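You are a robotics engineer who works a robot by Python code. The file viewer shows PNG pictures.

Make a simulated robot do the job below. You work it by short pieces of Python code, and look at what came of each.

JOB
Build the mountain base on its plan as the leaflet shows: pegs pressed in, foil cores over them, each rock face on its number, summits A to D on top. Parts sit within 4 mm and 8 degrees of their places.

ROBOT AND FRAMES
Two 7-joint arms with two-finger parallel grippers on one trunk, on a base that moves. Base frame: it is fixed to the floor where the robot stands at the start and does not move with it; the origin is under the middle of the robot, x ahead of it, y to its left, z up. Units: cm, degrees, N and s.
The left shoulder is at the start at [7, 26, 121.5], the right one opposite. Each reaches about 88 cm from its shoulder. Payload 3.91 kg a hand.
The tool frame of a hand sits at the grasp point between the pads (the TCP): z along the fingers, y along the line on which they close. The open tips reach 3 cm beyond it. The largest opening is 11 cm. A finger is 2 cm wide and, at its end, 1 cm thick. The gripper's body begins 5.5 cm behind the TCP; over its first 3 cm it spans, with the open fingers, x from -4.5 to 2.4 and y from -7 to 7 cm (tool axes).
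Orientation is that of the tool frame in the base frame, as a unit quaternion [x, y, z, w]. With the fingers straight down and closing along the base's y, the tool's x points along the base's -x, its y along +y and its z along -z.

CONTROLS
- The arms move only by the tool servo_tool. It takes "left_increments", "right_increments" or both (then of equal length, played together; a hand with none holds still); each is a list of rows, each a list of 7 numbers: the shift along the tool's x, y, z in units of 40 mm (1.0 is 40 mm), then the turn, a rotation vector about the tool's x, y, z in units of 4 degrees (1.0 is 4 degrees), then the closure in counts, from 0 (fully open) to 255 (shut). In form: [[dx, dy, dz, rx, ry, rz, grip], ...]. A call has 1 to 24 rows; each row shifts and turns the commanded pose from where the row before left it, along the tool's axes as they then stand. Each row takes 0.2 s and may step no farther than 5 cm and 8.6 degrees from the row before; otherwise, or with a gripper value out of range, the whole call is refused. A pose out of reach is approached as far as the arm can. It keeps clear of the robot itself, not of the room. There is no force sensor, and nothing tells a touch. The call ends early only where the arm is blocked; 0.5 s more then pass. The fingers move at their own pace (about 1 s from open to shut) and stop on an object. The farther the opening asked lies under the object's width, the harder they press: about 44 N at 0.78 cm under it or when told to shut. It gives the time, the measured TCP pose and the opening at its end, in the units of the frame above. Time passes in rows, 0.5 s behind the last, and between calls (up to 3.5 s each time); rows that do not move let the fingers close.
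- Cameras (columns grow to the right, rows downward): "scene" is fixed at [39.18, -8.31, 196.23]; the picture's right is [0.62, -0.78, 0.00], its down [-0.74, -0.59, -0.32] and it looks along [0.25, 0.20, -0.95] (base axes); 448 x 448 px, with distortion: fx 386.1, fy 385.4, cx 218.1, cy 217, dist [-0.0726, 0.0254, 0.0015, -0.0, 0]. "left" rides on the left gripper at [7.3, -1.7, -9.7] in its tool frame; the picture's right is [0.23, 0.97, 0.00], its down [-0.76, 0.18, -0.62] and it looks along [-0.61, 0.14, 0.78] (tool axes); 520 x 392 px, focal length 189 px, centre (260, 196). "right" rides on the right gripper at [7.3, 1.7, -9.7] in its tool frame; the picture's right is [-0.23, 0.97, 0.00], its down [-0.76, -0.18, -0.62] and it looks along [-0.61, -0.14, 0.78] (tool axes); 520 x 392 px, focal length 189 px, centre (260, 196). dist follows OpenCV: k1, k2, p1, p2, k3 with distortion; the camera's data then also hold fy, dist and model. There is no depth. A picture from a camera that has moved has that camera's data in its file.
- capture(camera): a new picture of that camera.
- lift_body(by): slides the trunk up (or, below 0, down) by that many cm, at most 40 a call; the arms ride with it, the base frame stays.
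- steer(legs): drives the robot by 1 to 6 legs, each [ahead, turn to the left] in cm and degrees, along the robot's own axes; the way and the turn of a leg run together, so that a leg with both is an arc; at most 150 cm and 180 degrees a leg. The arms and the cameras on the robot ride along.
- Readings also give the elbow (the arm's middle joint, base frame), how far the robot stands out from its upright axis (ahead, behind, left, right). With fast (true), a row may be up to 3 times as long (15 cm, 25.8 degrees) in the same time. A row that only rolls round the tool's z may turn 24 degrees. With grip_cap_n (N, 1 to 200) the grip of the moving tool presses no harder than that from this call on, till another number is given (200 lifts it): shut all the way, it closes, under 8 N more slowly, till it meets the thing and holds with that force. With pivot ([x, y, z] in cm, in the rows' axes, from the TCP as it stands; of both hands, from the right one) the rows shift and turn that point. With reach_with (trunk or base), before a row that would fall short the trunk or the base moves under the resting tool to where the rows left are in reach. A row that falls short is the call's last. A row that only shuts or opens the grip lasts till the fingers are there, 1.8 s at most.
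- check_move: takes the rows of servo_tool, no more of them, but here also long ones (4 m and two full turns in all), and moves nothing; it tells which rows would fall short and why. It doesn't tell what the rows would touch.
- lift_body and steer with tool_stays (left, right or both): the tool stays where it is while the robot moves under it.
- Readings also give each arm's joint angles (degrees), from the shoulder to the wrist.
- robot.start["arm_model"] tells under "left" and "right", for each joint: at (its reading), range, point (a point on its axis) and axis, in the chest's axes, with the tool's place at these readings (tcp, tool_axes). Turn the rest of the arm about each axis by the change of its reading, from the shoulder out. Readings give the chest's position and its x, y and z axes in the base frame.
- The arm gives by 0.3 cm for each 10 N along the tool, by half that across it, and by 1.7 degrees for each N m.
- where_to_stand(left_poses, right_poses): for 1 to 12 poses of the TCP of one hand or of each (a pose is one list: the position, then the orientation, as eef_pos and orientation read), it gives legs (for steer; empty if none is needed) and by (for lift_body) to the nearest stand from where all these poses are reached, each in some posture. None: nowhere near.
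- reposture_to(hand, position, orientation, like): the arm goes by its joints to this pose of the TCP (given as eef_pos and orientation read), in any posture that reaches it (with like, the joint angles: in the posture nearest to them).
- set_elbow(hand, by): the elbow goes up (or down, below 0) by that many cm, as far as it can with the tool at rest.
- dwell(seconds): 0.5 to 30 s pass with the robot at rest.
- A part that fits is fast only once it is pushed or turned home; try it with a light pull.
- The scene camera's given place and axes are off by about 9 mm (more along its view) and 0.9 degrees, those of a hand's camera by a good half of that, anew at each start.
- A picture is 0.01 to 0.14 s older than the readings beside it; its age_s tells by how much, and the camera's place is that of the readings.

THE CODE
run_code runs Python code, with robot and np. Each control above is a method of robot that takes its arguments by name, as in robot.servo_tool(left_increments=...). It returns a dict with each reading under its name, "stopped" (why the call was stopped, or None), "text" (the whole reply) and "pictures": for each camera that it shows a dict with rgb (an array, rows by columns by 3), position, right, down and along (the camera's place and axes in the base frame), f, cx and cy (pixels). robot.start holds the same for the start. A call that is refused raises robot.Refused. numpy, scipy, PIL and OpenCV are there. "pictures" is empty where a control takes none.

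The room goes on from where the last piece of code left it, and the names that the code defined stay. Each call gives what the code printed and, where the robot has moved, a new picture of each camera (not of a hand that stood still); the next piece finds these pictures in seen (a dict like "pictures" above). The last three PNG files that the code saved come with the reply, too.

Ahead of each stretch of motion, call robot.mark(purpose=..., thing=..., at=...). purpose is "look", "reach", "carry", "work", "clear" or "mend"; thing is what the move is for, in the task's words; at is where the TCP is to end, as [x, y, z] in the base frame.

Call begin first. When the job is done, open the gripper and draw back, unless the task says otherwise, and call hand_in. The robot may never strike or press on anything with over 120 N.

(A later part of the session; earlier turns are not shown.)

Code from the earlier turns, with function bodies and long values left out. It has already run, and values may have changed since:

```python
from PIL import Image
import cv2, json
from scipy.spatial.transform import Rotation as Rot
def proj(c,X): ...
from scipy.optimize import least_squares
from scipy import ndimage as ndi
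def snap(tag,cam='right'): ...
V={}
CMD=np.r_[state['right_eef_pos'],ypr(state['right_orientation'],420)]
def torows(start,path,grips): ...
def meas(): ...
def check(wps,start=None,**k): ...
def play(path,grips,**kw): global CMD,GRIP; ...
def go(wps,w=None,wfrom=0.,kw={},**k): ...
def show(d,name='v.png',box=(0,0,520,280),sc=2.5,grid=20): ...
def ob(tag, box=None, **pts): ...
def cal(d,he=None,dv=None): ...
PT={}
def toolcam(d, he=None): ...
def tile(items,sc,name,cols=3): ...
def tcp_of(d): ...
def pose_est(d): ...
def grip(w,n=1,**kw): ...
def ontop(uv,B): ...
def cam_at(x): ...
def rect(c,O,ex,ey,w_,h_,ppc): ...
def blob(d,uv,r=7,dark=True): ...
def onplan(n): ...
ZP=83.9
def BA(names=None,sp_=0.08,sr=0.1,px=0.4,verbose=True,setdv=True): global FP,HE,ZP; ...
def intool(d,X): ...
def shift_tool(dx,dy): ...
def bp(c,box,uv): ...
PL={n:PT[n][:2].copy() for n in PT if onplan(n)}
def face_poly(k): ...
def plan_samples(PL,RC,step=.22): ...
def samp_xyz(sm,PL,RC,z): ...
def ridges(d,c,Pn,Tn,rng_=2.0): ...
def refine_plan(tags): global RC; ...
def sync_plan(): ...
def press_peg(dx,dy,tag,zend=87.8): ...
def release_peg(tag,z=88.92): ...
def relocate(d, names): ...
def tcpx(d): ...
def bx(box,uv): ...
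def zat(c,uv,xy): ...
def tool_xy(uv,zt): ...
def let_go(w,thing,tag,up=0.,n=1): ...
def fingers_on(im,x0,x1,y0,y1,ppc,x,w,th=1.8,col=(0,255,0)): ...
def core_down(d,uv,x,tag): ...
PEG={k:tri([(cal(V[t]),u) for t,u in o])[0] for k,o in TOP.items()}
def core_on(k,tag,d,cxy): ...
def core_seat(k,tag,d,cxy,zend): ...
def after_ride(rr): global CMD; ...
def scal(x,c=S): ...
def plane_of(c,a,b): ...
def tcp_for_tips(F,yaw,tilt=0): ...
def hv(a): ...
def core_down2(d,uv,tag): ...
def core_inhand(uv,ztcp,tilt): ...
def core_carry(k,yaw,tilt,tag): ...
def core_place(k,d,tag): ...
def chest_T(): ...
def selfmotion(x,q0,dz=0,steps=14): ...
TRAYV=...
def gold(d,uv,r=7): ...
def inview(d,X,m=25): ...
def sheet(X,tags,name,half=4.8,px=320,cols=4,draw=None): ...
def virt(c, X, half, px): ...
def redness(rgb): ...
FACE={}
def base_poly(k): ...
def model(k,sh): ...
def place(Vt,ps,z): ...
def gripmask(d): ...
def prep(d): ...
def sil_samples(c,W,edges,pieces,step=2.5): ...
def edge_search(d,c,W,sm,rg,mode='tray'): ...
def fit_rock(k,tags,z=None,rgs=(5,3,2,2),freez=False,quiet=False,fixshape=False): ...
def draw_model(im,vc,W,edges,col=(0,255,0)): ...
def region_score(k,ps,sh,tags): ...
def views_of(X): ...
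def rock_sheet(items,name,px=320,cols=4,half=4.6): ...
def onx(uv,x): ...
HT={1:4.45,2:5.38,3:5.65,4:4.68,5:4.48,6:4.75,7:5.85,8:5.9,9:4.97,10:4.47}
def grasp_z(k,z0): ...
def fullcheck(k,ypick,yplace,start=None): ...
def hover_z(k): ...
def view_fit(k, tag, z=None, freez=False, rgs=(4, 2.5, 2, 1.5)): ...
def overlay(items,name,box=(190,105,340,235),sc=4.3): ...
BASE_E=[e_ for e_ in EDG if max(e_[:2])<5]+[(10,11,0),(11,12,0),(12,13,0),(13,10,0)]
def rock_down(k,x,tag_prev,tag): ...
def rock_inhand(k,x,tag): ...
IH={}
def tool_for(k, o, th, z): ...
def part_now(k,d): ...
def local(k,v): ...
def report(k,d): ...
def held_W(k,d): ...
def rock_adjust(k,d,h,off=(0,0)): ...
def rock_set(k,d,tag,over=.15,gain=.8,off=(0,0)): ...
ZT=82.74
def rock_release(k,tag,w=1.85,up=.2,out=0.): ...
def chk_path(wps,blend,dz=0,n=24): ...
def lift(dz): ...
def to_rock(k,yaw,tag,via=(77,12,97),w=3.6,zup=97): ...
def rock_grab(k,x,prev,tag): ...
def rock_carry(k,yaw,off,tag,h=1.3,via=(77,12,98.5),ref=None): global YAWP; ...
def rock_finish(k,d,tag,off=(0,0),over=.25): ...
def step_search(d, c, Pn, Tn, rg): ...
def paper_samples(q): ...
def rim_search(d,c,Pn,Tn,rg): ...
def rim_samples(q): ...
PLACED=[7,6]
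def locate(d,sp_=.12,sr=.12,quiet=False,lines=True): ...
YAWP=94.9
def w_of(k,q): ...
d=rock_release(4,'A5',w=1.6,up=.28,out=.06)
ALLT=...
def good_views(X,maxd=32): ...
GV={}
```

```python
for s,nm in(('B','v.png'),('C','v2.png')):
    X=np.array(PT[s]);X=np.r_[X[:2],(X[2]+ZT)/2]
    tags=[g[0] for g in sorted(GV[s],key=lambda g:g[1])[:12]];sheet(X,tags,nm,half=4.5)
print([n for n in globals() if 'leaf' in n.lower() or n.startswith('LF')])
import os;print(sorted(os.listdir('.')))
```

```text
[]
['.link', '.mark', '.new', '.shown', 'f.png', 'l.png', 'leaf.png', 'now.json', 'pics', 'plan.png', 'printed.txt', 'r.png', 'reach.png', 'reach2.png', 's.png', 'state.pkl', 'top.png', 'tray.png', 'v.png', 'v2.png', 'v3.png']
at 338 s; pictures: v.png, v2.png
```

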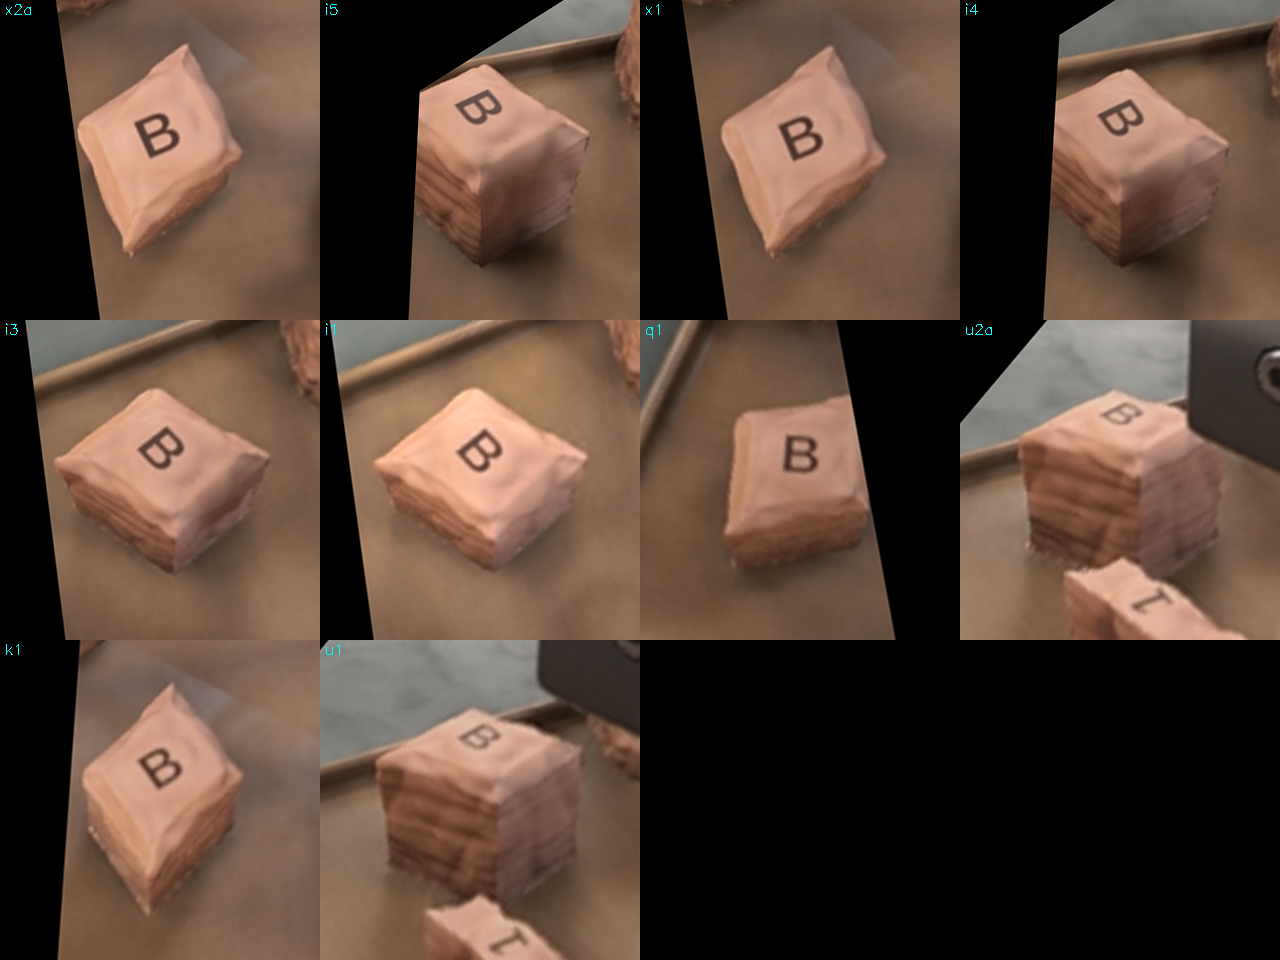

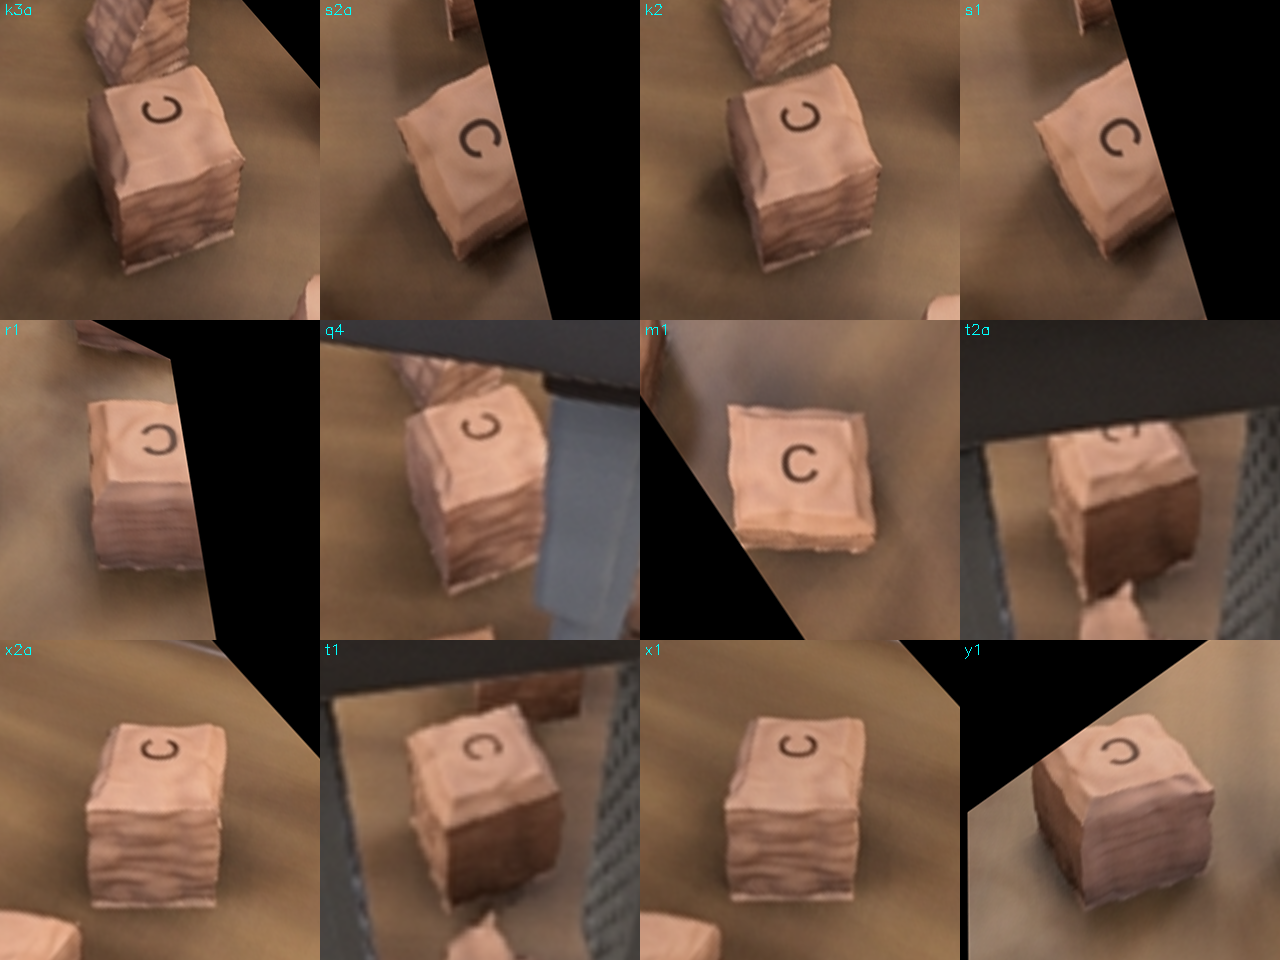

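View leaf.png

```text
The path leaf.png is not an absolute path, it should start with `/`. Maybe you meant /leaf.png?
```

```python
print(os.getcwd())
show(V['y6'],'v.png',(0,70,200,392),4,0) if False else None
im=V['y6']['rgb'][70:330,0:200];Image.fromarray(cv2.resize(np.ascontiguousarray(np.rot90(im,-1)),None,fx=5,fy=5,interpolation=cv2.INTER_CUBIC)).save('v.png')
Image.open('leaf.png').save('v2.png')
```

```text
/workdir/runs/start0
at 338 s; pictures: v.png, v2.png
```

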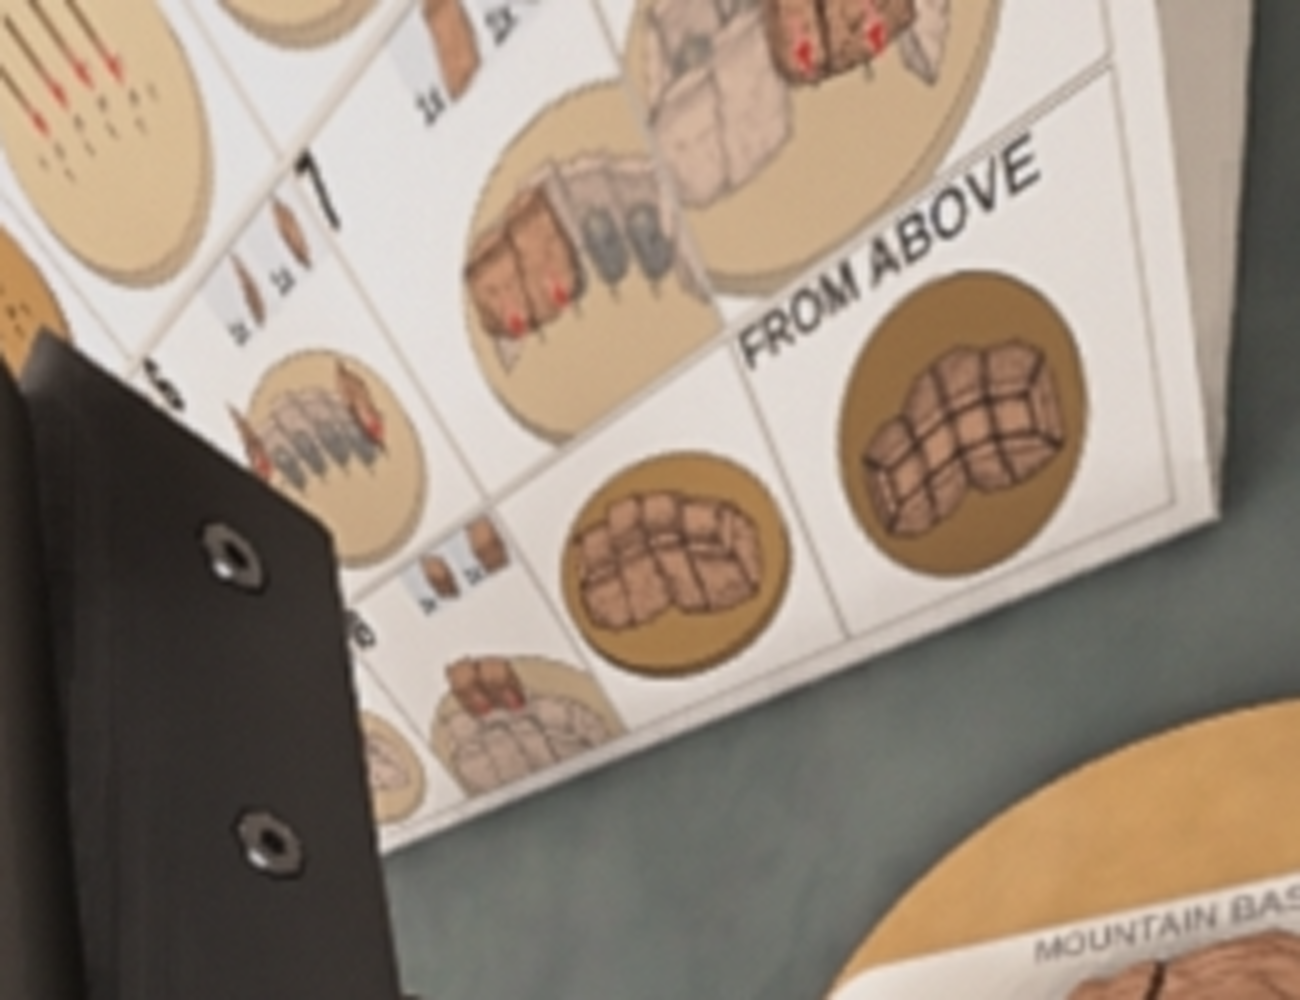

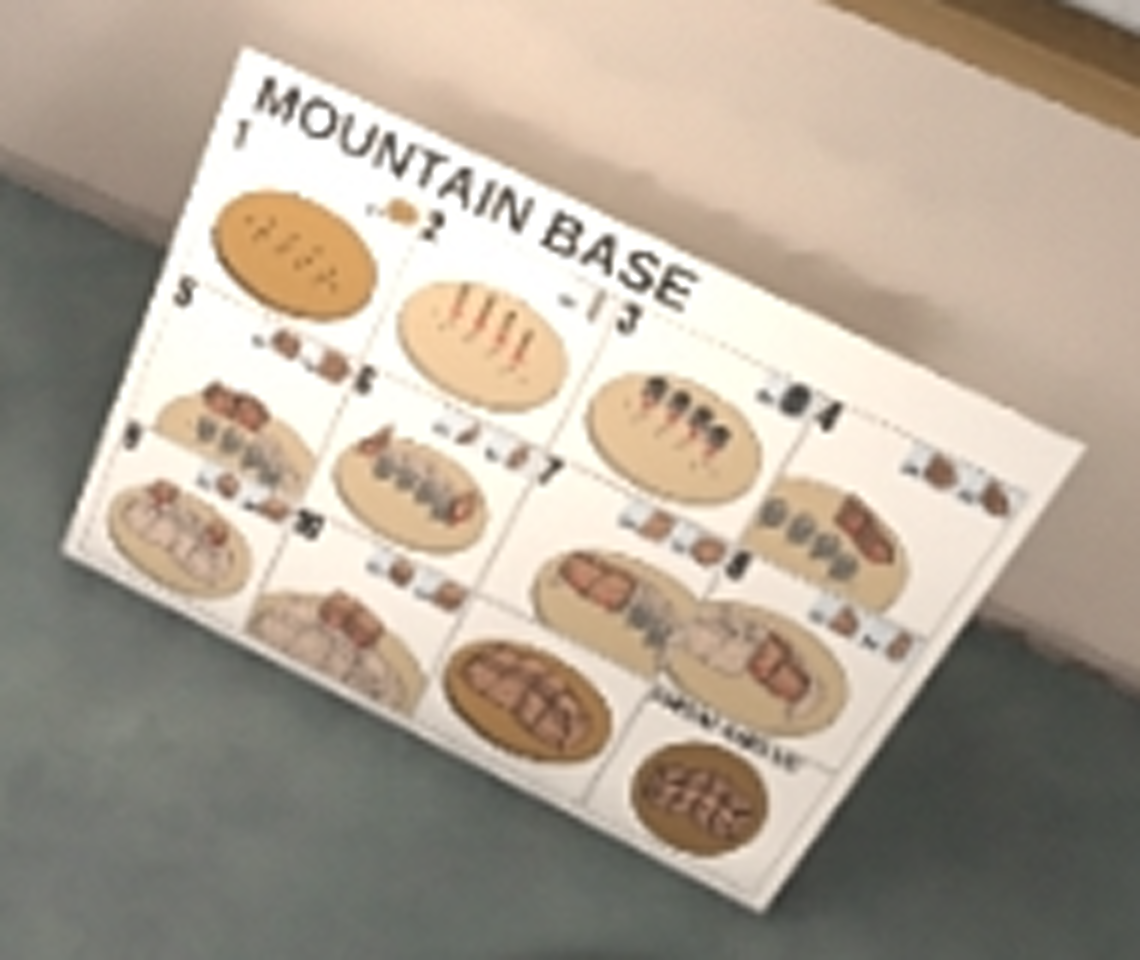

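```python
CELL={'A':('I0','I1','I8','I9'),'B':('I1','I2','I7','I8'),'C':('I2','I3','I6','I7'),'D':('I3','I4','I5','I6')}
TH0=np.degrees(np.arctan2(*np.mean([PL[b]-PL[a] for a,b in(('I0','I9'),('I1','I8'),('I2','I7'),('I3','I6'),('I4','I5'))],0)[::-1]));print(TH0)
SUM={}
for s,th in zip('ABCD',(194,201,123,94)):
    Q=np.array([PL[n] for n in CELL[s]]);o=Q.mean(0);Rm=np.array([hv(TH0)[:2],hv(TH0+90)[:2]]);q=(Q-o)@Rm.T
    q=(q-q[[2,3,0,1]])/2
    FACE[s]=dict(o=o,th=TH0,poly=q);H=PT[s][2]-ZT
    SUM[s]=dict(ps=np.r_[PT[s][:2],th],sh=np.array([.15,.15,H-.55,H,.5]))
    print(s,o.round(2),'hole',(PL['H'+s]-o).round(2),'pegtop',(PEG[s][:2]-o).round(2),q.round(2).tolist())
def inset(q,ds):
    out=[];n=len(q);N=[];C=[]
    for i in range(n):
        e=q[(i+1)%n]-q[i];nn=np.array([e[1],-e[0]])/np.linalg.norm(e)
        if nn@q[i]<0: nn=-nn
        N.append(nn);C.append(nn@q[i]-ds[i])
    return np.array([np.linalg.solve([N[i-1],N[i]],[C[i-1],C[i]]) for i in range(n)])
def smodel(s,sh):
    a,b,Hs,H,ins=sh;q=FACE[s]['poly'];q0=inset(q,[a,b,a,b]);q1=inset(q,[a+ins,b+ins,a+ins,b+ins])
    return np.r_[np.c_[q0,np.zeros(4)],np.c_[q0,np.full(4,Hs)],np.c_[q1,np.full(4,H)]]
SE=[(i,(i+1)%4,.04) for i in range(4)]+[(i,i+4,.06) for i in range(4)]+[(4+i,4+(i+1)%4,.1) for i in range(4)]+[(8+i,8+(i+1)%4,.12) for i in range(4)]+[(4+i,8+i,.15) for i in range(4)]
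SP=[list(range(12))]
def fit_sum(s,tags,rgs=(5,3,2,1.5,1.5)):
    S=SUM[s];x=np.r_[S['ps'],S['sh']];x0=x.copy();cs={t:cal(V[t]) for t in tags};offs={t:np.zeros(3) for t in tags}
    for rg in rgs:
        data={}
        for t in tags:
            W=place(smodel(s,x[3:]),x[:3],ZT)-offs[t];prep(V[t]);sm=sil_samples(cs[t],W,SE,SP,2.)
            if len(sm)==0: continue
            dd=(W.mean(0)-cs[t]['position'])@cs[t]['along']
            ok,m,sg=edge_search(V[t],cs[t],W,sm,max(1.5,round(rg*min(1,16/dd)*4)/4))
            if ok.sum()>5: data[t]=(sm[ok],m[ok],sg[ok])
        tl=list(data)
        def f(y):
            W=place(smodel(s,y[3:8]),y[:3],ZT);res=[(y[:8]-x0)/[2,2,20,.3,.3,.5,.3,.25],y[8:]/.08]
            for n_,t in enumerate(tl):
                sm,m,sg=data[t];X=W[sm[:,0].astype(int)]*(1-sm[:,2:3])+W[sm[:,1].astype(int)]*sm[:,2:3]
                res.append(((proj(cs[t],X-y[8+3*n_:11+3*n_])-m)*sm[:,4:6]).sum(1)/sg)
            return np.concatenate(res)
        r=least_squares(f,np.r_[x,np.zeros(3*len(tl))],loss='soft_l1');x=r.x[:8]
        for n_,t in enumerate(tl): offs[t]=r.x[8+3*n_:11+3*n_]
    sd=np.sqrt(np.diag(np.linalg.inv(r.jac.T@r.jac)));S['ps'],S['sh'],S['offs']=x[:3],x[3:],offs
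    print(s,'pose',x[:3].round(2),'shape',x[3:].round(2),'sd',sd[:8].round(2),'label off',(np.array(PT[s][:2])-x[:2]).round(2),'rms',np.sqrt(np.mean(r.fun[8+3*len(tl):]**2)).round(2),{t:len(data[t][0]) for t in tl})
ST={s:[g[0] for g in sorted(GV[s],key=lambda g:g[1])[:12]] for s in 'ABCD'}
for s in 'ABCD': fit_sum(s,ST[s])
def sdraw(s): return lambda im,vc,t: draw_model(im,vc,place(smodel(s,SUM[s]['sh']),SUM[s]['ps'],ZT)-SUM[s]['offs'][t],SE)
for s,nm in(('A','v.png'),('D','v2.png')):
    X=np.array(PT[s]);X=np.r_[X[:2],(X[2]+ZT)/2];sheet(X,ST[s],nm,half=3.8,draw=sdraw(s))
```

```text
10.682751537838081
A [ 74.61 -15.95] hole [0. 0.] pegtop [0.01 0.09] [[-2.38, 1.99], [-1.29, -1.98], [2.38, -1.99], [1.29, 1.98]]
B [ 76.37 -19.66] hole [-0. -0.] pegtop [-0.05 -0.04] [[-2.32, 1.98], [-1.33, -1.98], [2.32, -1.98], [1.33, 1.98]]
C [ 77.39 -23.5 ] hole [ 0. -0.] pegtop [-0.09 -0.  ] [[-1.63, 1.98], [-2.03, -1.98], [1.63, -1.98], [2.03, 1.98]]
D [ 77.25 -27.57] hole [-0.    0.01] pegtop [-0.12  0.09] [[-1.14, 1.99], [-2.52, -1.99], [1.14, -1.99], [2.52, 1.99]]
A pose [ 75.18  46.01 191.63] shape [0.14 0.09 2.35 2.82 0.42] sd [0.03 0.03 0.16 0.01 0.01 0.03 0.09 0.09] label off [ 0.1 -0. ] rms 0.46 {'k3a': 145, 'k2': 110, 'q3': 80, 'q4': 95, 'u1': 89, 'q2': 81, 'x2a': 96, 'x1': 76, 'y2a': 114, 'y1': 91, 'k1': 45, 'z2a': 52}
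B pose [ 65.1   35.82 202.06] shape [0.21 0.18 4.06 4.45 0.49] sd [0.03 0.04 0.17 0.01 0.01 0.02 0.15 0.2 ] label off [ 0.01 -0.1 ] rms 0.46 {'x2a': 108, 'i5': 130, 'x1': 91, 'i4': 109, 'i3': 127, 'i1': 107, 'q1': 76, 'u2a': 96, 'k1': 72, 'u1': 95}
C pose [ 82.57  45.92 126.  ] shape [0.11 0.15 3.38 3.93 0.45] sd [0.04 0.03 0.14 0.01 0.01 0.03 0.08 0.09] label off [-0.02 -0.02] rms 0.54 {'k3a': 92, 's2a': 53, 'k2': 117, 's1': 49, 'r1': 124, 'q4': 33, 'm1': 59, 't2a': 40, 'x2a': 135, 't1': 52, 'x1': 119, 'y1': 122}
D pose [79.21 66.02 87.44] shape [0.15 0.17 2.36 2.41 0.04] sd [0.04 0.04 0.18 0.01 0.01 0.02 0.08 0.06] label off [-0.01  0.1 ] rms 0.47 {'y2a': 77, 'o2a': 127, 'y1': 75, 'o1': 114, 'r2a': 86, 'r1': 81, 'A1': 146, 'm3a': 28, 'm2': 74, 't2a': 68, 't1': 61}
at 338 s; pictures: v.png, v2.png
```

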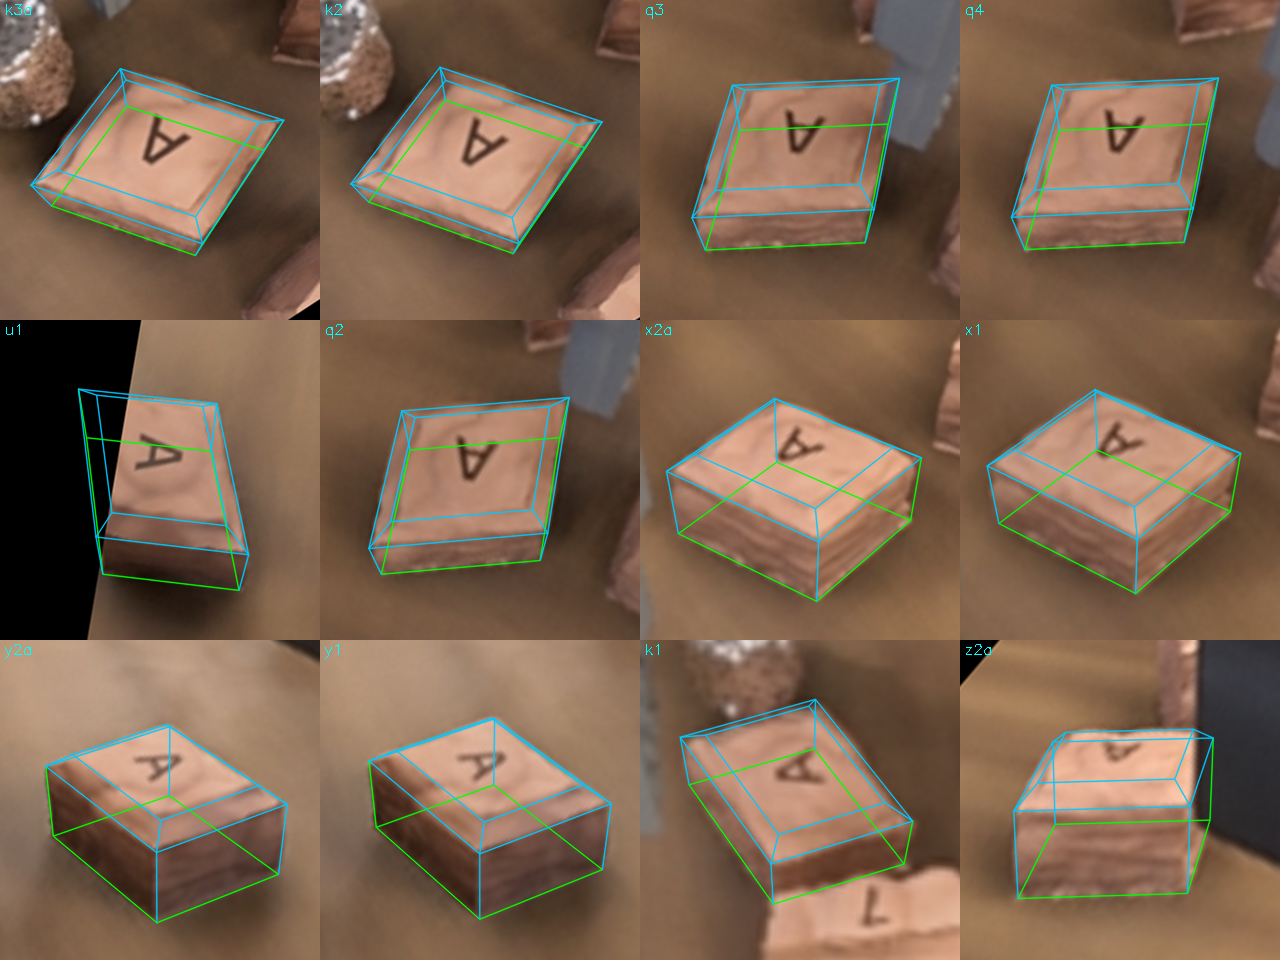

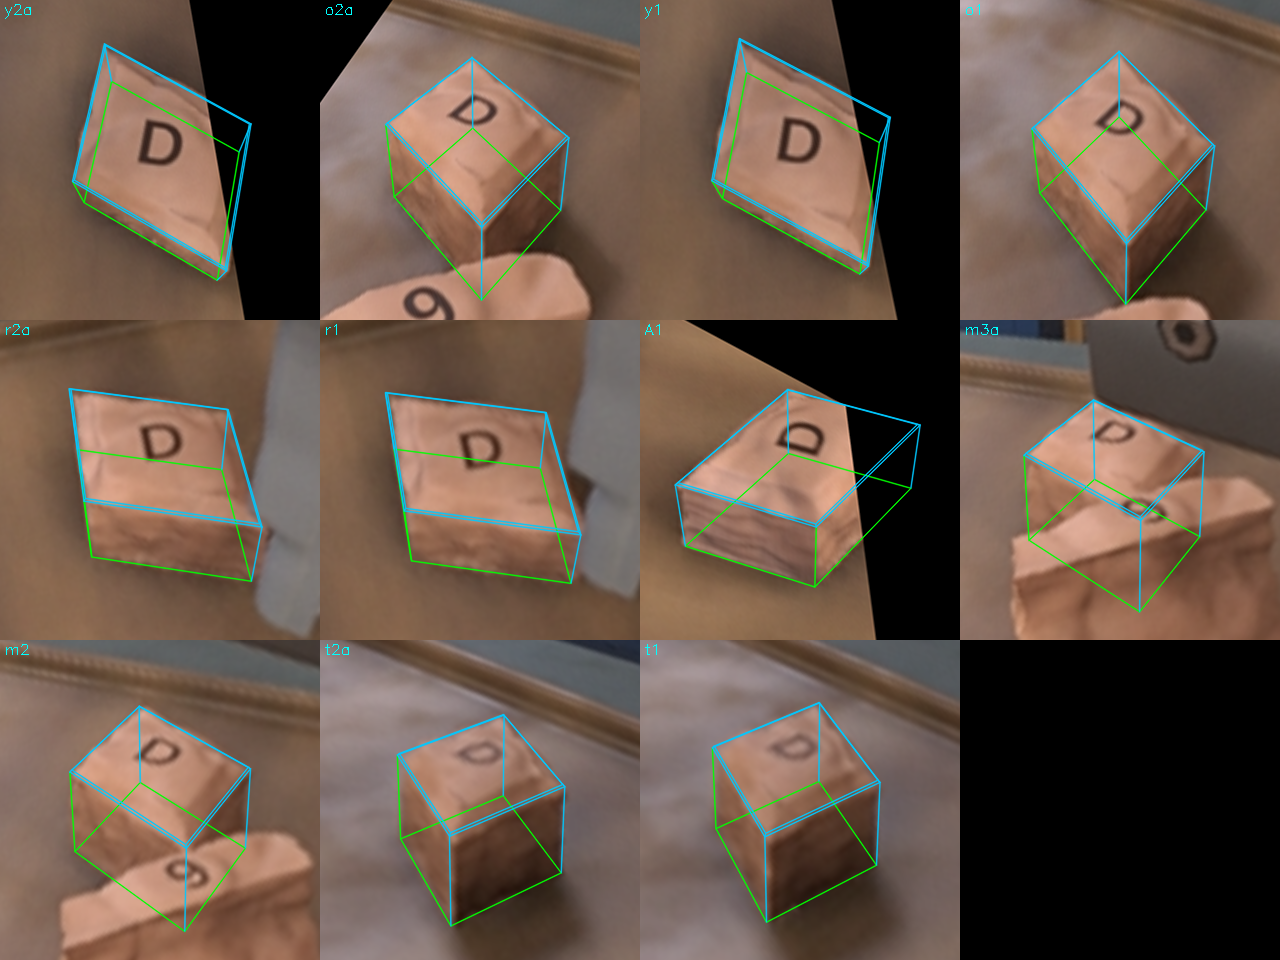

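```python
for s,nm in(('B','v.png'),('C','v2.png')):
    X=np.array(PT[s]);X=np.r_[X[:2],(X[2]+ZT)/2];sheet(X,ST[s][:8],nm,half=4.2,draw=sdraw(s))
# label heights on the placed faces by photo-consistency
def patch(c,X,z,half=.45,n=19):
    g=np.linspace(-half,half,n);xx,yy=np.meshgrid(g,g);uv=proj(c,np.c_[X[0]+xx.ravel(),X[1]+yy.ravel(),np.full(n*n,z)])
    return uv
def label_z(k,tags):
    o=FACE[k]['o'];zs=np.arange(HT[k]-.8,HT[k]+.81,.04);use=[]
    for t in tags:
        d=V[t];prep(d);c=cal(d);uv=patch(c,o,ZP+HT[k],.6)
        if uv[:,0].min()<3 or uv[:,0].max()>516 or uv[:,1].min()<3 or uv[:,1].max()>300: continue
        if ndi.map_coordinates(d['gm'],[uv[:,1],uv[:,0]],order=0).max()>0: continue
        use.append((t,c,d))
    sc=[]
    for z in zs:
        P=[]
        for t,c,d in use:
            uv=patch(c,o,ZP+z);p_=ndi.map_coordinates(d['lum'],[uv[:,1],uv[:,0]],order=1);P.append((p_-p_.mean())/(p_.std()+1e-6))
        P=np.array(P);C=P@P.T/P.shape[1];sc.append((C.sum()-len(P))/max(1,len(P)*(len(P)-1)))
    b=int(np.argmax(sc));print(k,'HT',HT[k],'best',zs[b].round(2),'ncc',round(sc[b],2),[u[0] for u in use])
after={6:'q9',7:'q9',8:'t3',9:'u3',10:'w3',5:'x3',1:'y3',2:'z3',3:'A3'}
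PV=['r3','r4b','r5','s3','s4b','s5','t3','t4b','t5','u3','u4b','u5','w3','w4b','w5','x3','x4b','x5','y3','y4b','y5','y6','z3','z4b','z5','A3','A4b','A5']
for k,t0 in((7,'s3'),(6,'s3'),(8,'t3'),(9,'u3'),(10,'u5'),(5,'w5'),(1,'x5'),(2,'y5'),(3,'z5')):
    try: label_z(k,PV[PV.index(t0):])
    except Exception as e: print(k,e)
```

```text
7 HT 5.38 best 5.38 ncc 0.92 ['s3', 's4b', 's5', 'u3', 'u4b', 'u5', 'w3', 'w4b', 'w5', 'x3', 'y3', 'y4b', 'y5', 'y6', 'z3']
6 HT 4.75 best 4.95 ncc 0.98 ['y3', 'y6', 'z3', 'z4b', 'z5']
8 HT 6.0 best 5.96 ncc 0.94 ['t3', 't4b', 't5', 'u3', 'u4b', 'u5', 'w3', 'w4b', 'w5', 'x3', 'x4b', 'x5', 'y3', 'y4b', 'y5', 'y6']
9 HT 4.88 best 4.96 ncc 0.9 ['u3', 'u4b', 'u5', 'w3', 'w4b', 'w5', 'x3', 'x4b', 'x5']
10 HT 4.47 best 4.23 ncc -0.0 ['u5']
5 HT 4.48 best 4.44 ncc 0.94 ['w5', 'z3', 'z4b', 'z5', 'A3', 'A4b', 'A5']
1 tuple index out of range
2 HT 5.38 best 6.18 ncc -0.0 ['y6']
3 tuple index out of range
at 338 s; pictures: v.png, v2.png
```

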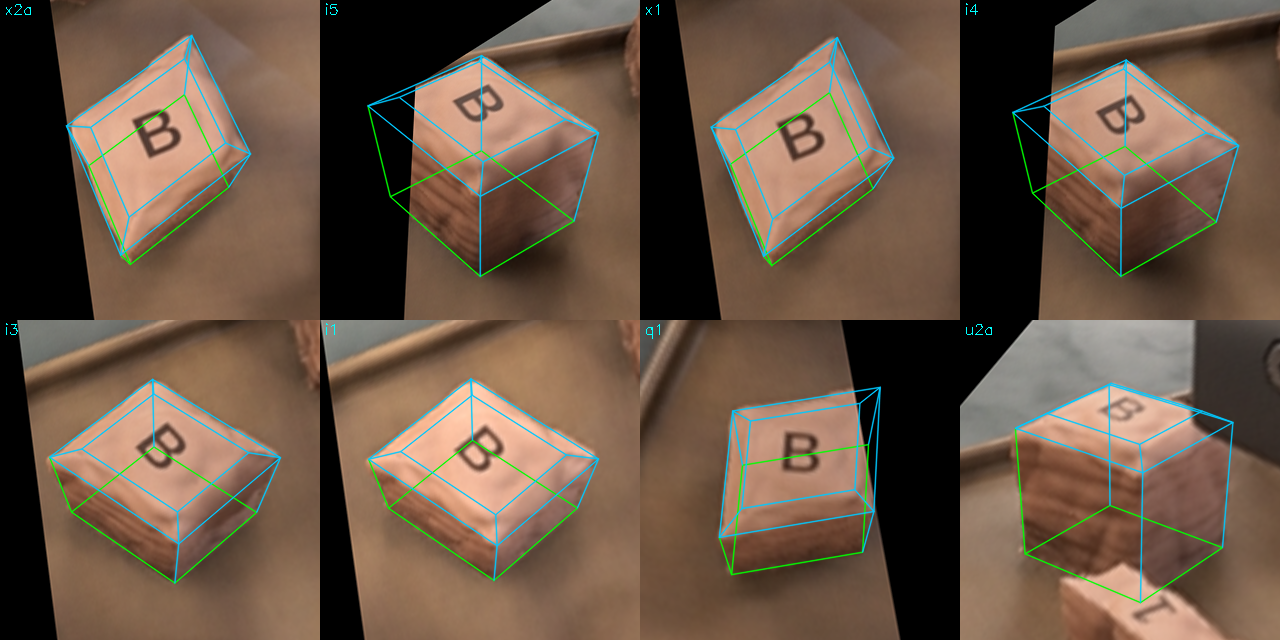

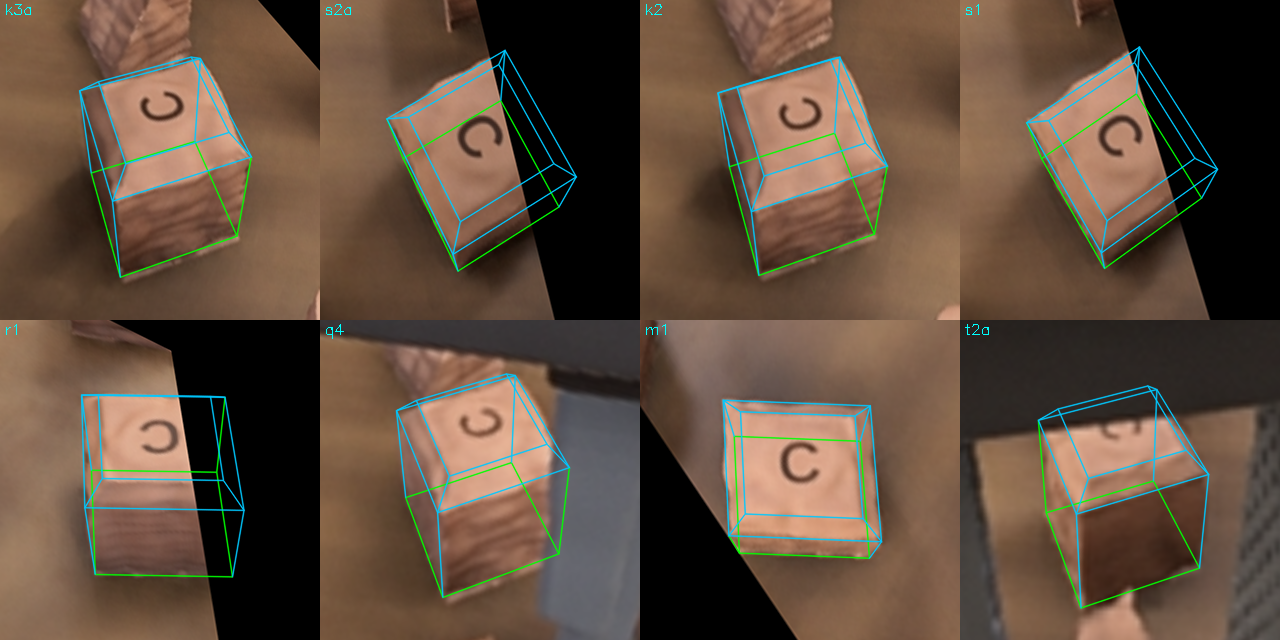

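```python
SUM['D']['sh']=np.array([.15,.17,2.33,2.65,.45]);SUM['A']['sh'][3]=2.92
HT[6]=4.93;HT[9]=4.95
SHT={'A':1.70,'D':1.70,'B':3.12,'C':2.72}      # fingertip height above the summit's base
CREST={'A':4.95,'D':4.93,'B':6.0,'C':5.65}
def side_ang(s):
    q=FACE[s]['poly'];e=q[0]-q[1];return np.degrees(np.arctan2(e[1],e[0]))
def s_yaw(s,th,near): y=th+side_ang(s);return y+180*np.round((near-y)/180)
def sum_view_fit(s,tag,ps=None,z=None,freez=False,rgs=(4,2.5,2,1.5)):
    S=SUM[s];d=V[tag];prep(d);c=cal(d);x=np.r_[S['ps'] if ps is None else ps,ZT if z is None else z];x0=x.copy();Vt=smodel(s,S['sh'])
    for rg in rgs:
        W=place(Vt,x[:3],x[3]);sm=sil_samples(c,W,SE,SP,1.5);ok,m,sg=edge_search(d,c,W,sm,rg);sm,m,sg=sm[ok],m[ok],sg[ok]
        def f(y):
            W=place(Vt,y[:3],y[3]);X=W[sm[:,0].astype(int)]*(1-sm[:,2:3])+W[sm[:,1].astype(int)]*sm[:,2:3]
            return np.r_[(y-x0)/[1,1,8,.1 if freez else .03],((proj(c,X)-m)*sm[:,4:6]).sum(1)/sg/1.5]
        r=least_squares(f,x,loss='soft_l1');x=r.x
    sd=np.sqrt(np.diag(np.linalg.inv(r.jac.T@r.jac)))
    print('view fit',tag,x.round(2),'sd',sd.round(2),'n',len(sm),'vs before',(x-x0).round(2));return x
def to_sum(s,yaw,tag,via=(77,12,97.5),w=5.,zup=97.5):
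    p=SUM[s]['ps'];yp=s_yaw(s,p[2],yaw);gz=ZT+SHT[s]+2.93;hz=ZT+SUM[s]['sh'][3]+1.+2.93
    wp=[[CMD[0],CMD[1],max(zup,CMD[2]+.5),*CMD[3:]],[*via,(CMD[3]+yp)/2],[p[0],p[1],max(94.5,hz+3),yp],[p[0],p[1],hz,yp]]
    c=check(wp+[[p[0],p[1],gz-.2,yp]],blend=[3,14,4,.1]);print(yp,c);assert 'every' in c
    robot.mark(purpose='reach',thing='summit '+s,at=[float(p[0]),float(p[1]),float(gz)])
    go(wp,w=w,wfrom=.3,blend=[3,14,4])
    d=snap(tag);x=sum_view_fit(s,tag)
    overlay([(tag,None,None),(tag,place(smodel(s,SUM[s]['sh']),x[:3],x[3]),SE)],'v.png',(190,95,340,225));return x
for s,near in zip('ADBC',(117,158,126,210)):
    p=SUM[s]['ps'];yp=s_yaw(s,p[2],near);yl=s_yaw(s,TH0,100);F=FACE[s]
    wp=[[CMD[0],CMD[1],97.5,CMD[3]],[77,12,97.5,(CMD[3]+yp)/2],[p[0],p[1],94.5,yp],[p[0],p[1],ZT+SHT[s]+2.7,yp],[p[0],p[1],96,yp],[77,12,98.5,(yp+yl)/2],[*F['o'],99.5,yl],[*F['o'],ZP+3+SHT[s]+2.7,yl]]
    print(s,round(yp,1),round(yl,1),chk_path(wp,[3,14,4,.1,2.5,14,2.5])[:260])
```

```text
A 117.0 116.0 every row is in reach
D 158.2 81.5 every row is in reach
B 126.1 114.7 every row is in reach
C 210.2 94.9 every row is in reach
at 338 s; pictures: scene
```

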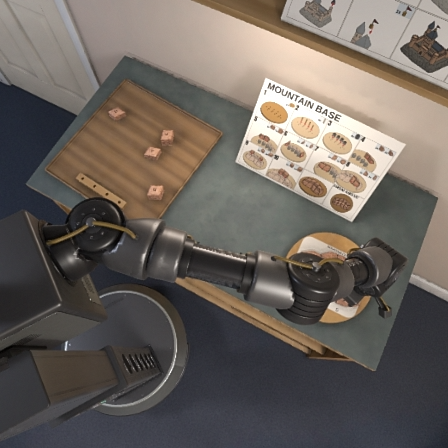

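```python
x=to_sum('A',117,'B1')
```

```text
116.96172126606518 every row is in reach
t 343.2 rows 21 at [ 75.38  45.98  89.69 116.66   0.23  -0.28] err [ 0.2  -0.03  0.1  -0.3   0.23 -0.28] w 5.04 J [76.8, 63.2, -101.8, 100.5, -67.7, -9.8, 75.9] chest z 130.62
view fit B1 [ 75.16  45.97 191.26  82.75] sd [0.02 0.02 0.57 0.03] n 127 vs before [-0.02 -0.03 -0.38  0.01]
at 343 s; pictures: scene, right, v.png
```

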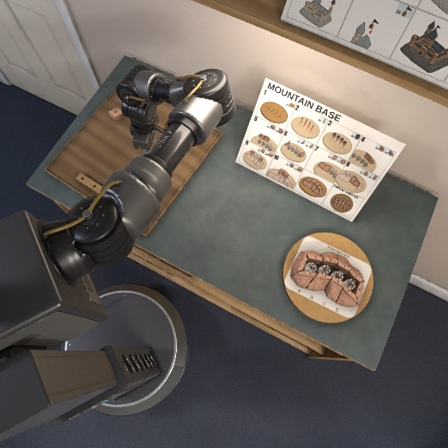

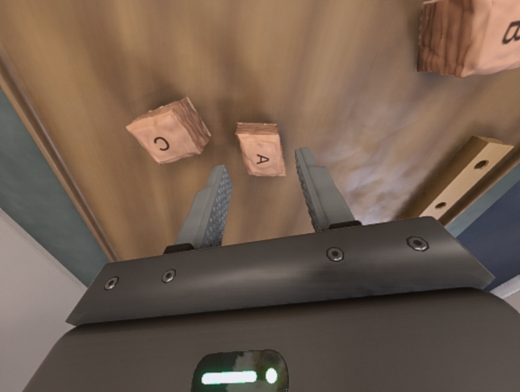

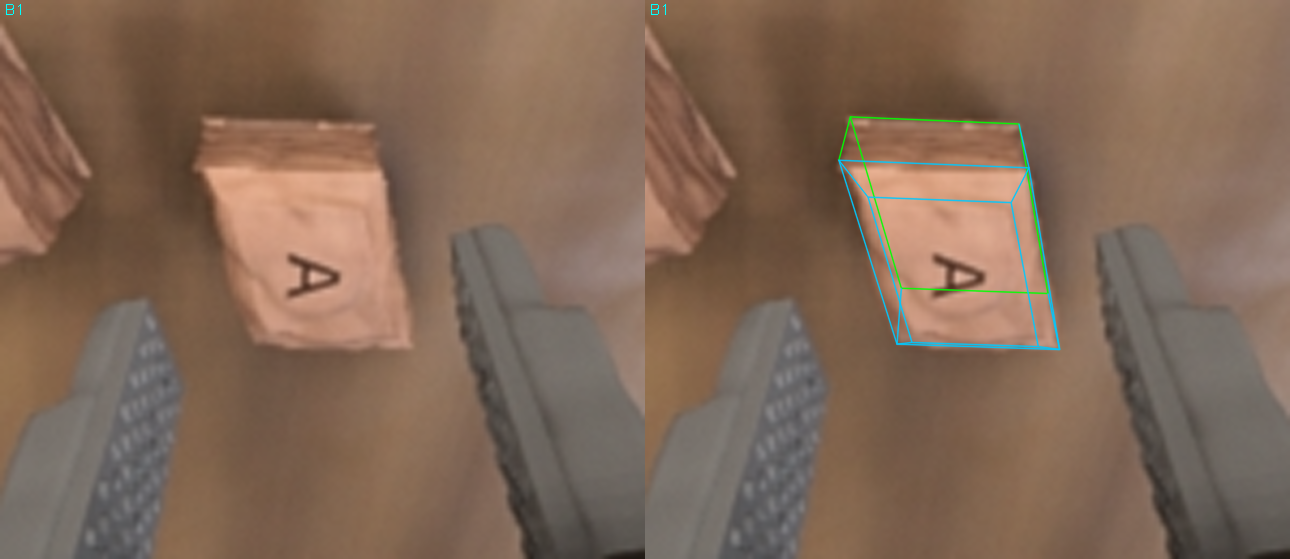

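```python
F=FACE['A']
for yl in(-64,296):
    print(yl);selfmotion([*F['o'],91.8,yl,0,0],[76,140,-130,92,-40,9,-7+(116-yl)],steps=5)
    wp=[[CMD[0],CMD[1],87.4,CMD[3]],[CMD[0],CMD[1],95,CMD[3]],[77,12,98.5,(CMD[3]+yl)/2],[*F['o'],98,yl],[*F['o'],91.6,yl]]
    print(check(wp,blend=[.1,2.5,14,2.5]))
```

```text
-64
[  51.  120. -147.   93.    2.   16.  196.] elbow [ 67.4  -7.  139.7] margin -24.0
[  56.  124. -144.   92.   -7.   16.  192.] elbow [ 65.4  -8.7 139.6] margin -20.0
[  61.  128. -140.   92.  -16.   15.  187.] elbow [ 63.4 -10.3 139. ] margin -15.0
[  66.  131. -137.   92.  -24.   14.  183.] elbow [ 61.4 -11.8 138.1] margin -11.0
[  71.  134. -133.   91.  -33.   12.  179.] elbow [ 59.5 -13.1 136.7] margin -7.0
[  76.  137. -129.   90.  -41.   10.  174.] elbow [ 57.6 -14.2 135. ] margin -2.0
[  81.  140. -125.   89.  -49.    7.  170.] elbow [ 56.  -15.1 133.1] margin 2.0
[  86.  142. -121.   88.  -57.    4.  166.] elbow [ 54.5 -15.7 130.8] margin 5.0
[  92.  145. -116.   86.  -65.    0.  163.] elbow [ 53.3 -16.  128.4] margin 2.0
[  97.  146. -111.   85.  -72.   -4.  159.] elbow [ 52.4 -16.  125.8] margin 1.0
[ 103.  148. -106.   83.  -79.   -9.  156.] elbow [ 51.8 -15.7 123.2] margin -1.0
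every row is in reach
296
[  51.  120. -147.   93.    2.   16. -164.] elbow [ 67.4  -7.  139.7] margin 0.0
[  56.  124. -144.   92.   -7.   16. -168.] elbow [ 65.4  -8.7 139.6] margin 3.0
[  61.  128. -140.   92.  -16.   15. -173.] elbow [ 63.4 -10.3 139. ] margin -1.0
[  66.  131. -137.   92.  -24.   14. -177.] elbow [ 61.4 -11.8 138.1] margin -5.0
[  71.  134. -133.   91.  -33.   12. -181.] elbow [ 59.5 -13.1 136.7] margin -9.0
[  76.  137. -129.   90.  -41.   10. -186.] elbow [ 57.6 -14.2 135. ] margin -14.0
[  81.  140. -125.   89.  -49.    7. -190.] elbow [ 56.  -15.1 133.1] margin -18.0
[  86.  142. -121.   88.  -57.    4. -194.] elbow [ 54.5 -15.7 130.8] margin -22.0
[  92.  145. -116.   86.  -65.    0. -197.] elbow [ 53.3 -16.  128.4] margin -25.0
[  97.  146. -111.   85.  -72.   -4. -201.] elbow [ 52.4 -16.  125.8] margin -29.0
[  99.  147. -109.   84.  -75.   -6. -202.] elbow [ 52.1 -15.9 124.8] margin -30.0
every row is in reach
at 343 s; pictures: scene
```

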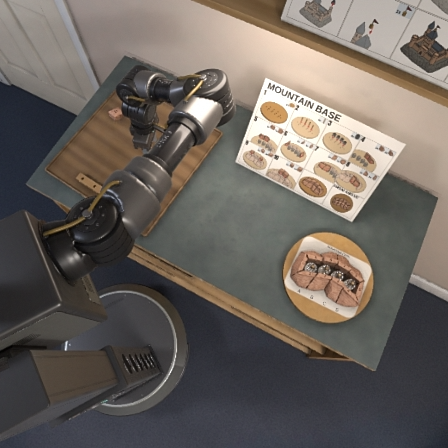

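```python
def sum_W(s,d):
    p_,Rt=tcp_of(d);pt,Rr=IH[s];return smodel(s,SUM[s]['sh'])@(Rt@Rr).T+p_+Rt@pt
def sum_grab(s,x,prev,tag,cap=12):
    me=tcpx(V[prev]);t=np.r_[x[:2],x[3]+SHT[s]+2.93,s_yaw(s,x[2],me[3]),0,0];dx=t-me;dx[4:]*=.7;print('move',dx.round(2))
    go([CMD+dx],vmax=1.6)
    d=snap(tag+'a');print('tcp',tcpx(d).round(2),'want',t.round(2))
    xa=sum_view_fit(s,tag+'a',x[:3],freez=True);rock_inhand(s,xa,tag+'a');A=IH[s]
    assert abs(A[0][1])<.4 and abs(A[0][0])<.5 and abs(meas()[2]-CMD[2])<.5
    grip(0,grip_cap_n=cap)
    d=snap(tag+'b');xb=sum_view_fit(s,tag+'b',xa[:3],z=xa[3]);rock_inhand(s,xb,tag+'b');B=IH[s]
    zs=[tcpx(V[tag+e])[2] for e in'ab']+[V[tag+e]['p'][2] for e in'ab']
    pz=.7*(np.mean(zs)-82.76)+.3*(A[0][2]+B[0][2])/2
    ang=np.degrees(np.arctan2(B[1][1,0],B[1][0,0]));a0=side_ang(s)+180*np.round((ang-side_ang(s))/180);print('angle seen',round(ang,2),'flat on pads',round(a0,2));ang=a0+.4*(ang-a0)
    tc=toolcam(None)['position'];pt=(A[0]+B[0])/2;pt[1]=.7*B[0][1];pt[0]+=(pz-pt[2])*(pt[0]-tc[0])/(pt[2]-tc[2])*.8;pt[2]=pz
    IH[s]=(pt,Rot.from_euler('z',ang,degrees=True).as_matrix()@np.diag([1,-1,-1.]));print('in hand',pt.round(2),round(ang,2),'tips above base',round(pz-2.93,2))
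    overlay([(tag+'a',None,None),(tag+'b',sum_W(s,d),SE)],'v.png',(195,105,325,225),5)
sum_grab('A',x,'B1','B2')
```

```text
move [-0.09 -0.14 -2.35 -0.09 -0.04  0.21]
t 344.2 rows 4 at [ 75.25  45.82  87.45 116.66   0.12   0.2 ] err [ 0.17 -0.04  0.21 -0.22  0.16 -0.01] w 5.04 J [73.7, 62.3, -102.2, 98.6, -64.4, -11.5, 74.4] chest z 130.62
tcp [ 75.2   46.1   87.34 116.65   0.02   0.16] want [ 75.16  45.97  87.38 116.59   0.     0.  ]
view fit B2a [ 75.18  46.05 191.74  82.72] sd [0.02 0.03 0.47 0.06] n 189 vs before [ 0.02  0.08  0.48 -0.02]
pin in tool [0.05 0.05 4.62] outward in tool [-0.257  0.966 -0.003]
t 346.0 rows 1 at [ 75.22  45.79  87.47 116.4    0.16   0.04] err [ 0.14 -0.07  0.23 -0.47  0.2  -0.17] w 3.36 J [73.7, 62.3, -102.1, 98.7, -64.6, -11.4, 74.9] chest z 130.62
view fit B2b [ 75.23  45.89 190.73  82.71] sd [0.03 0.02 0.77 0.03] n 108 vs before [ 0.05 -0.16 -1.01 -0.01]
pin in tool [0.04 0.03 4.6 ] outward in tool [-0.268  0.964 -0.001]
angle seen 105.53 flat on pads 105.33
in hand [0.03 0.02 4.62] 105.41 tips above base 1.69
at 346 s; pictures: scene, right, v.png
```

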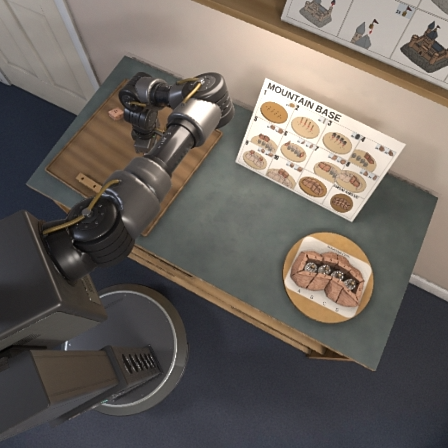

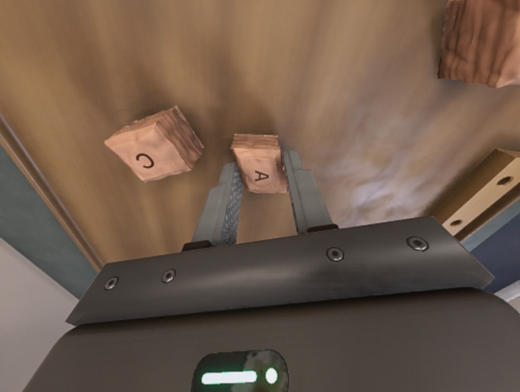

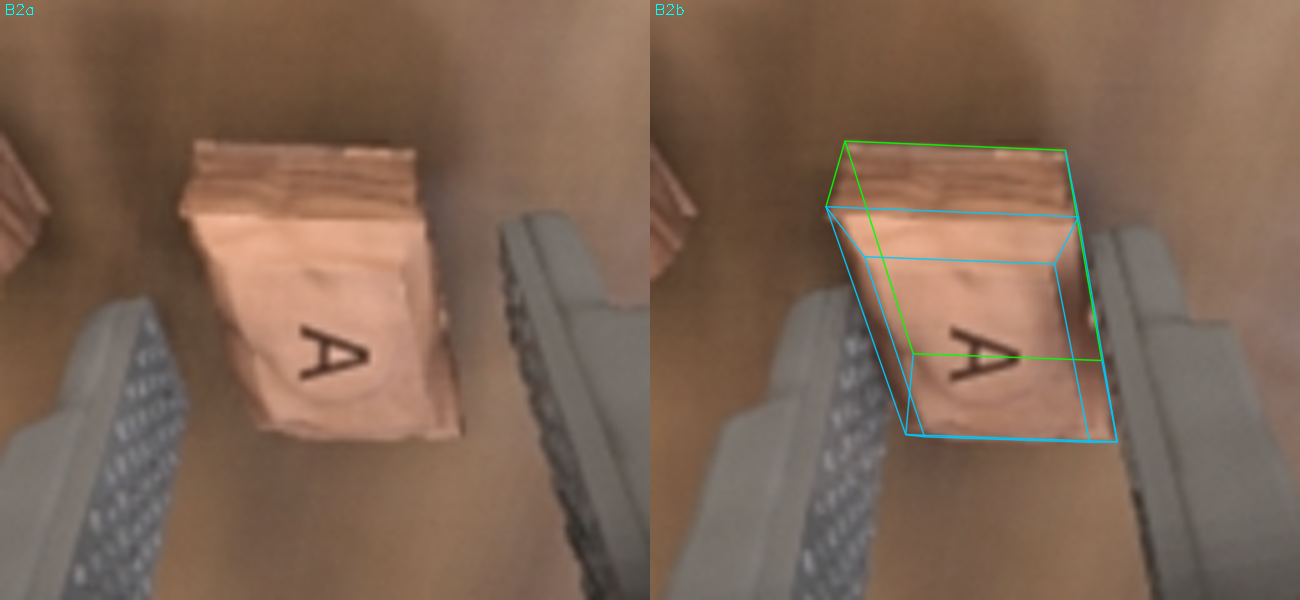

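```python
def sum_report(s,d):
    o,th,Rw=part_now(s,d);F=FACE[s];a=F['th']+side_ang(s);v=o[:2]-F['o']
    print('summit',s,'off xy',v.round(2),'(across,along)',np.round([v@hv(a-90)[:2],v@hv(a)[:2]],2),'base above plan',round(o[2]-ZP,2),'tips',round(tcpx(d)[2]-2.93-ZP,2),'turn',round((th-F['th']+180)%360-180,2),'lean',np.degrees(Rw[:2,2]).round(2))
    return o,th
def sum_carry(s,yaw,tag,ref,h=.65,via=(77,12,98.5),bias=(.15,0)):
    global YAWP
    YAWP=yaw;F=FACE[s];t=tool_for(s,F['o']+bias,F['th'],ZP+CREST[s]+h);pz=IH[s][0][2]
    assert abs(t[3]-yaw)<5,t
    wp=[[CMD[0],CMD[1],89.5+pz,CMD[3],CMD[4],CMD[5]],[*via,(CMD[3]+t[3])/2],[t[0],t[1],max(93.3+pz,t[2]+3),*t[3:]],t]
    c=check(wp+[tool_for(s,F['o'],F['th'],ZP+2.9)],blend=[2.5,14,2.5,.1]);print(t.round(2),c);assert 'every' in c
    robot.mark(purpose='carry',thing='summit '+s,at=[float(v) for v in tool_for(s,F['o'],F['th'],ZP+3.05)[:3]])
    go(wp,blend=[2.5,14,2.5])
    d=snap(tag);locate(d);sum_report(s,d)
    overlay([(ref,None,None),(tag,sum_W(s,d),SE)],'v.png',(195,100,325,225),5);return d
d=sum_carry('A',-64,'B3','B2b')
```

```text
[ 74.76 -15.99  94.23 -63.91  -0.    -0.  ] every row is in reach
t 352.4 rows 27 at [ 74.51 -15.93  94.26 -64.11  -0.    -0.  ] err [-0.25  0.06  0.03 -0.2   0.    0.  ] w 3.36 J [87.3, 144.8, -113.7, 89.0, -64.7, 2.6, 165.0] chest z 130.66
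B3 n [59, 52] med 0.06 tcp [ 74.43 -15.88  94.25 -64.17  -0.02  -0.05] -cmd [-0.33  0.11  0.03 -0.26 -0.02 -0.05]
summit A off xy [-0.18  0.12] (across,along) [-0.11  0.18] base above plan 5.63 tips 7.32 turn -0.26 lean [-0.04 -0.04]
at 352 s; pictures: scene, right, v.png
```

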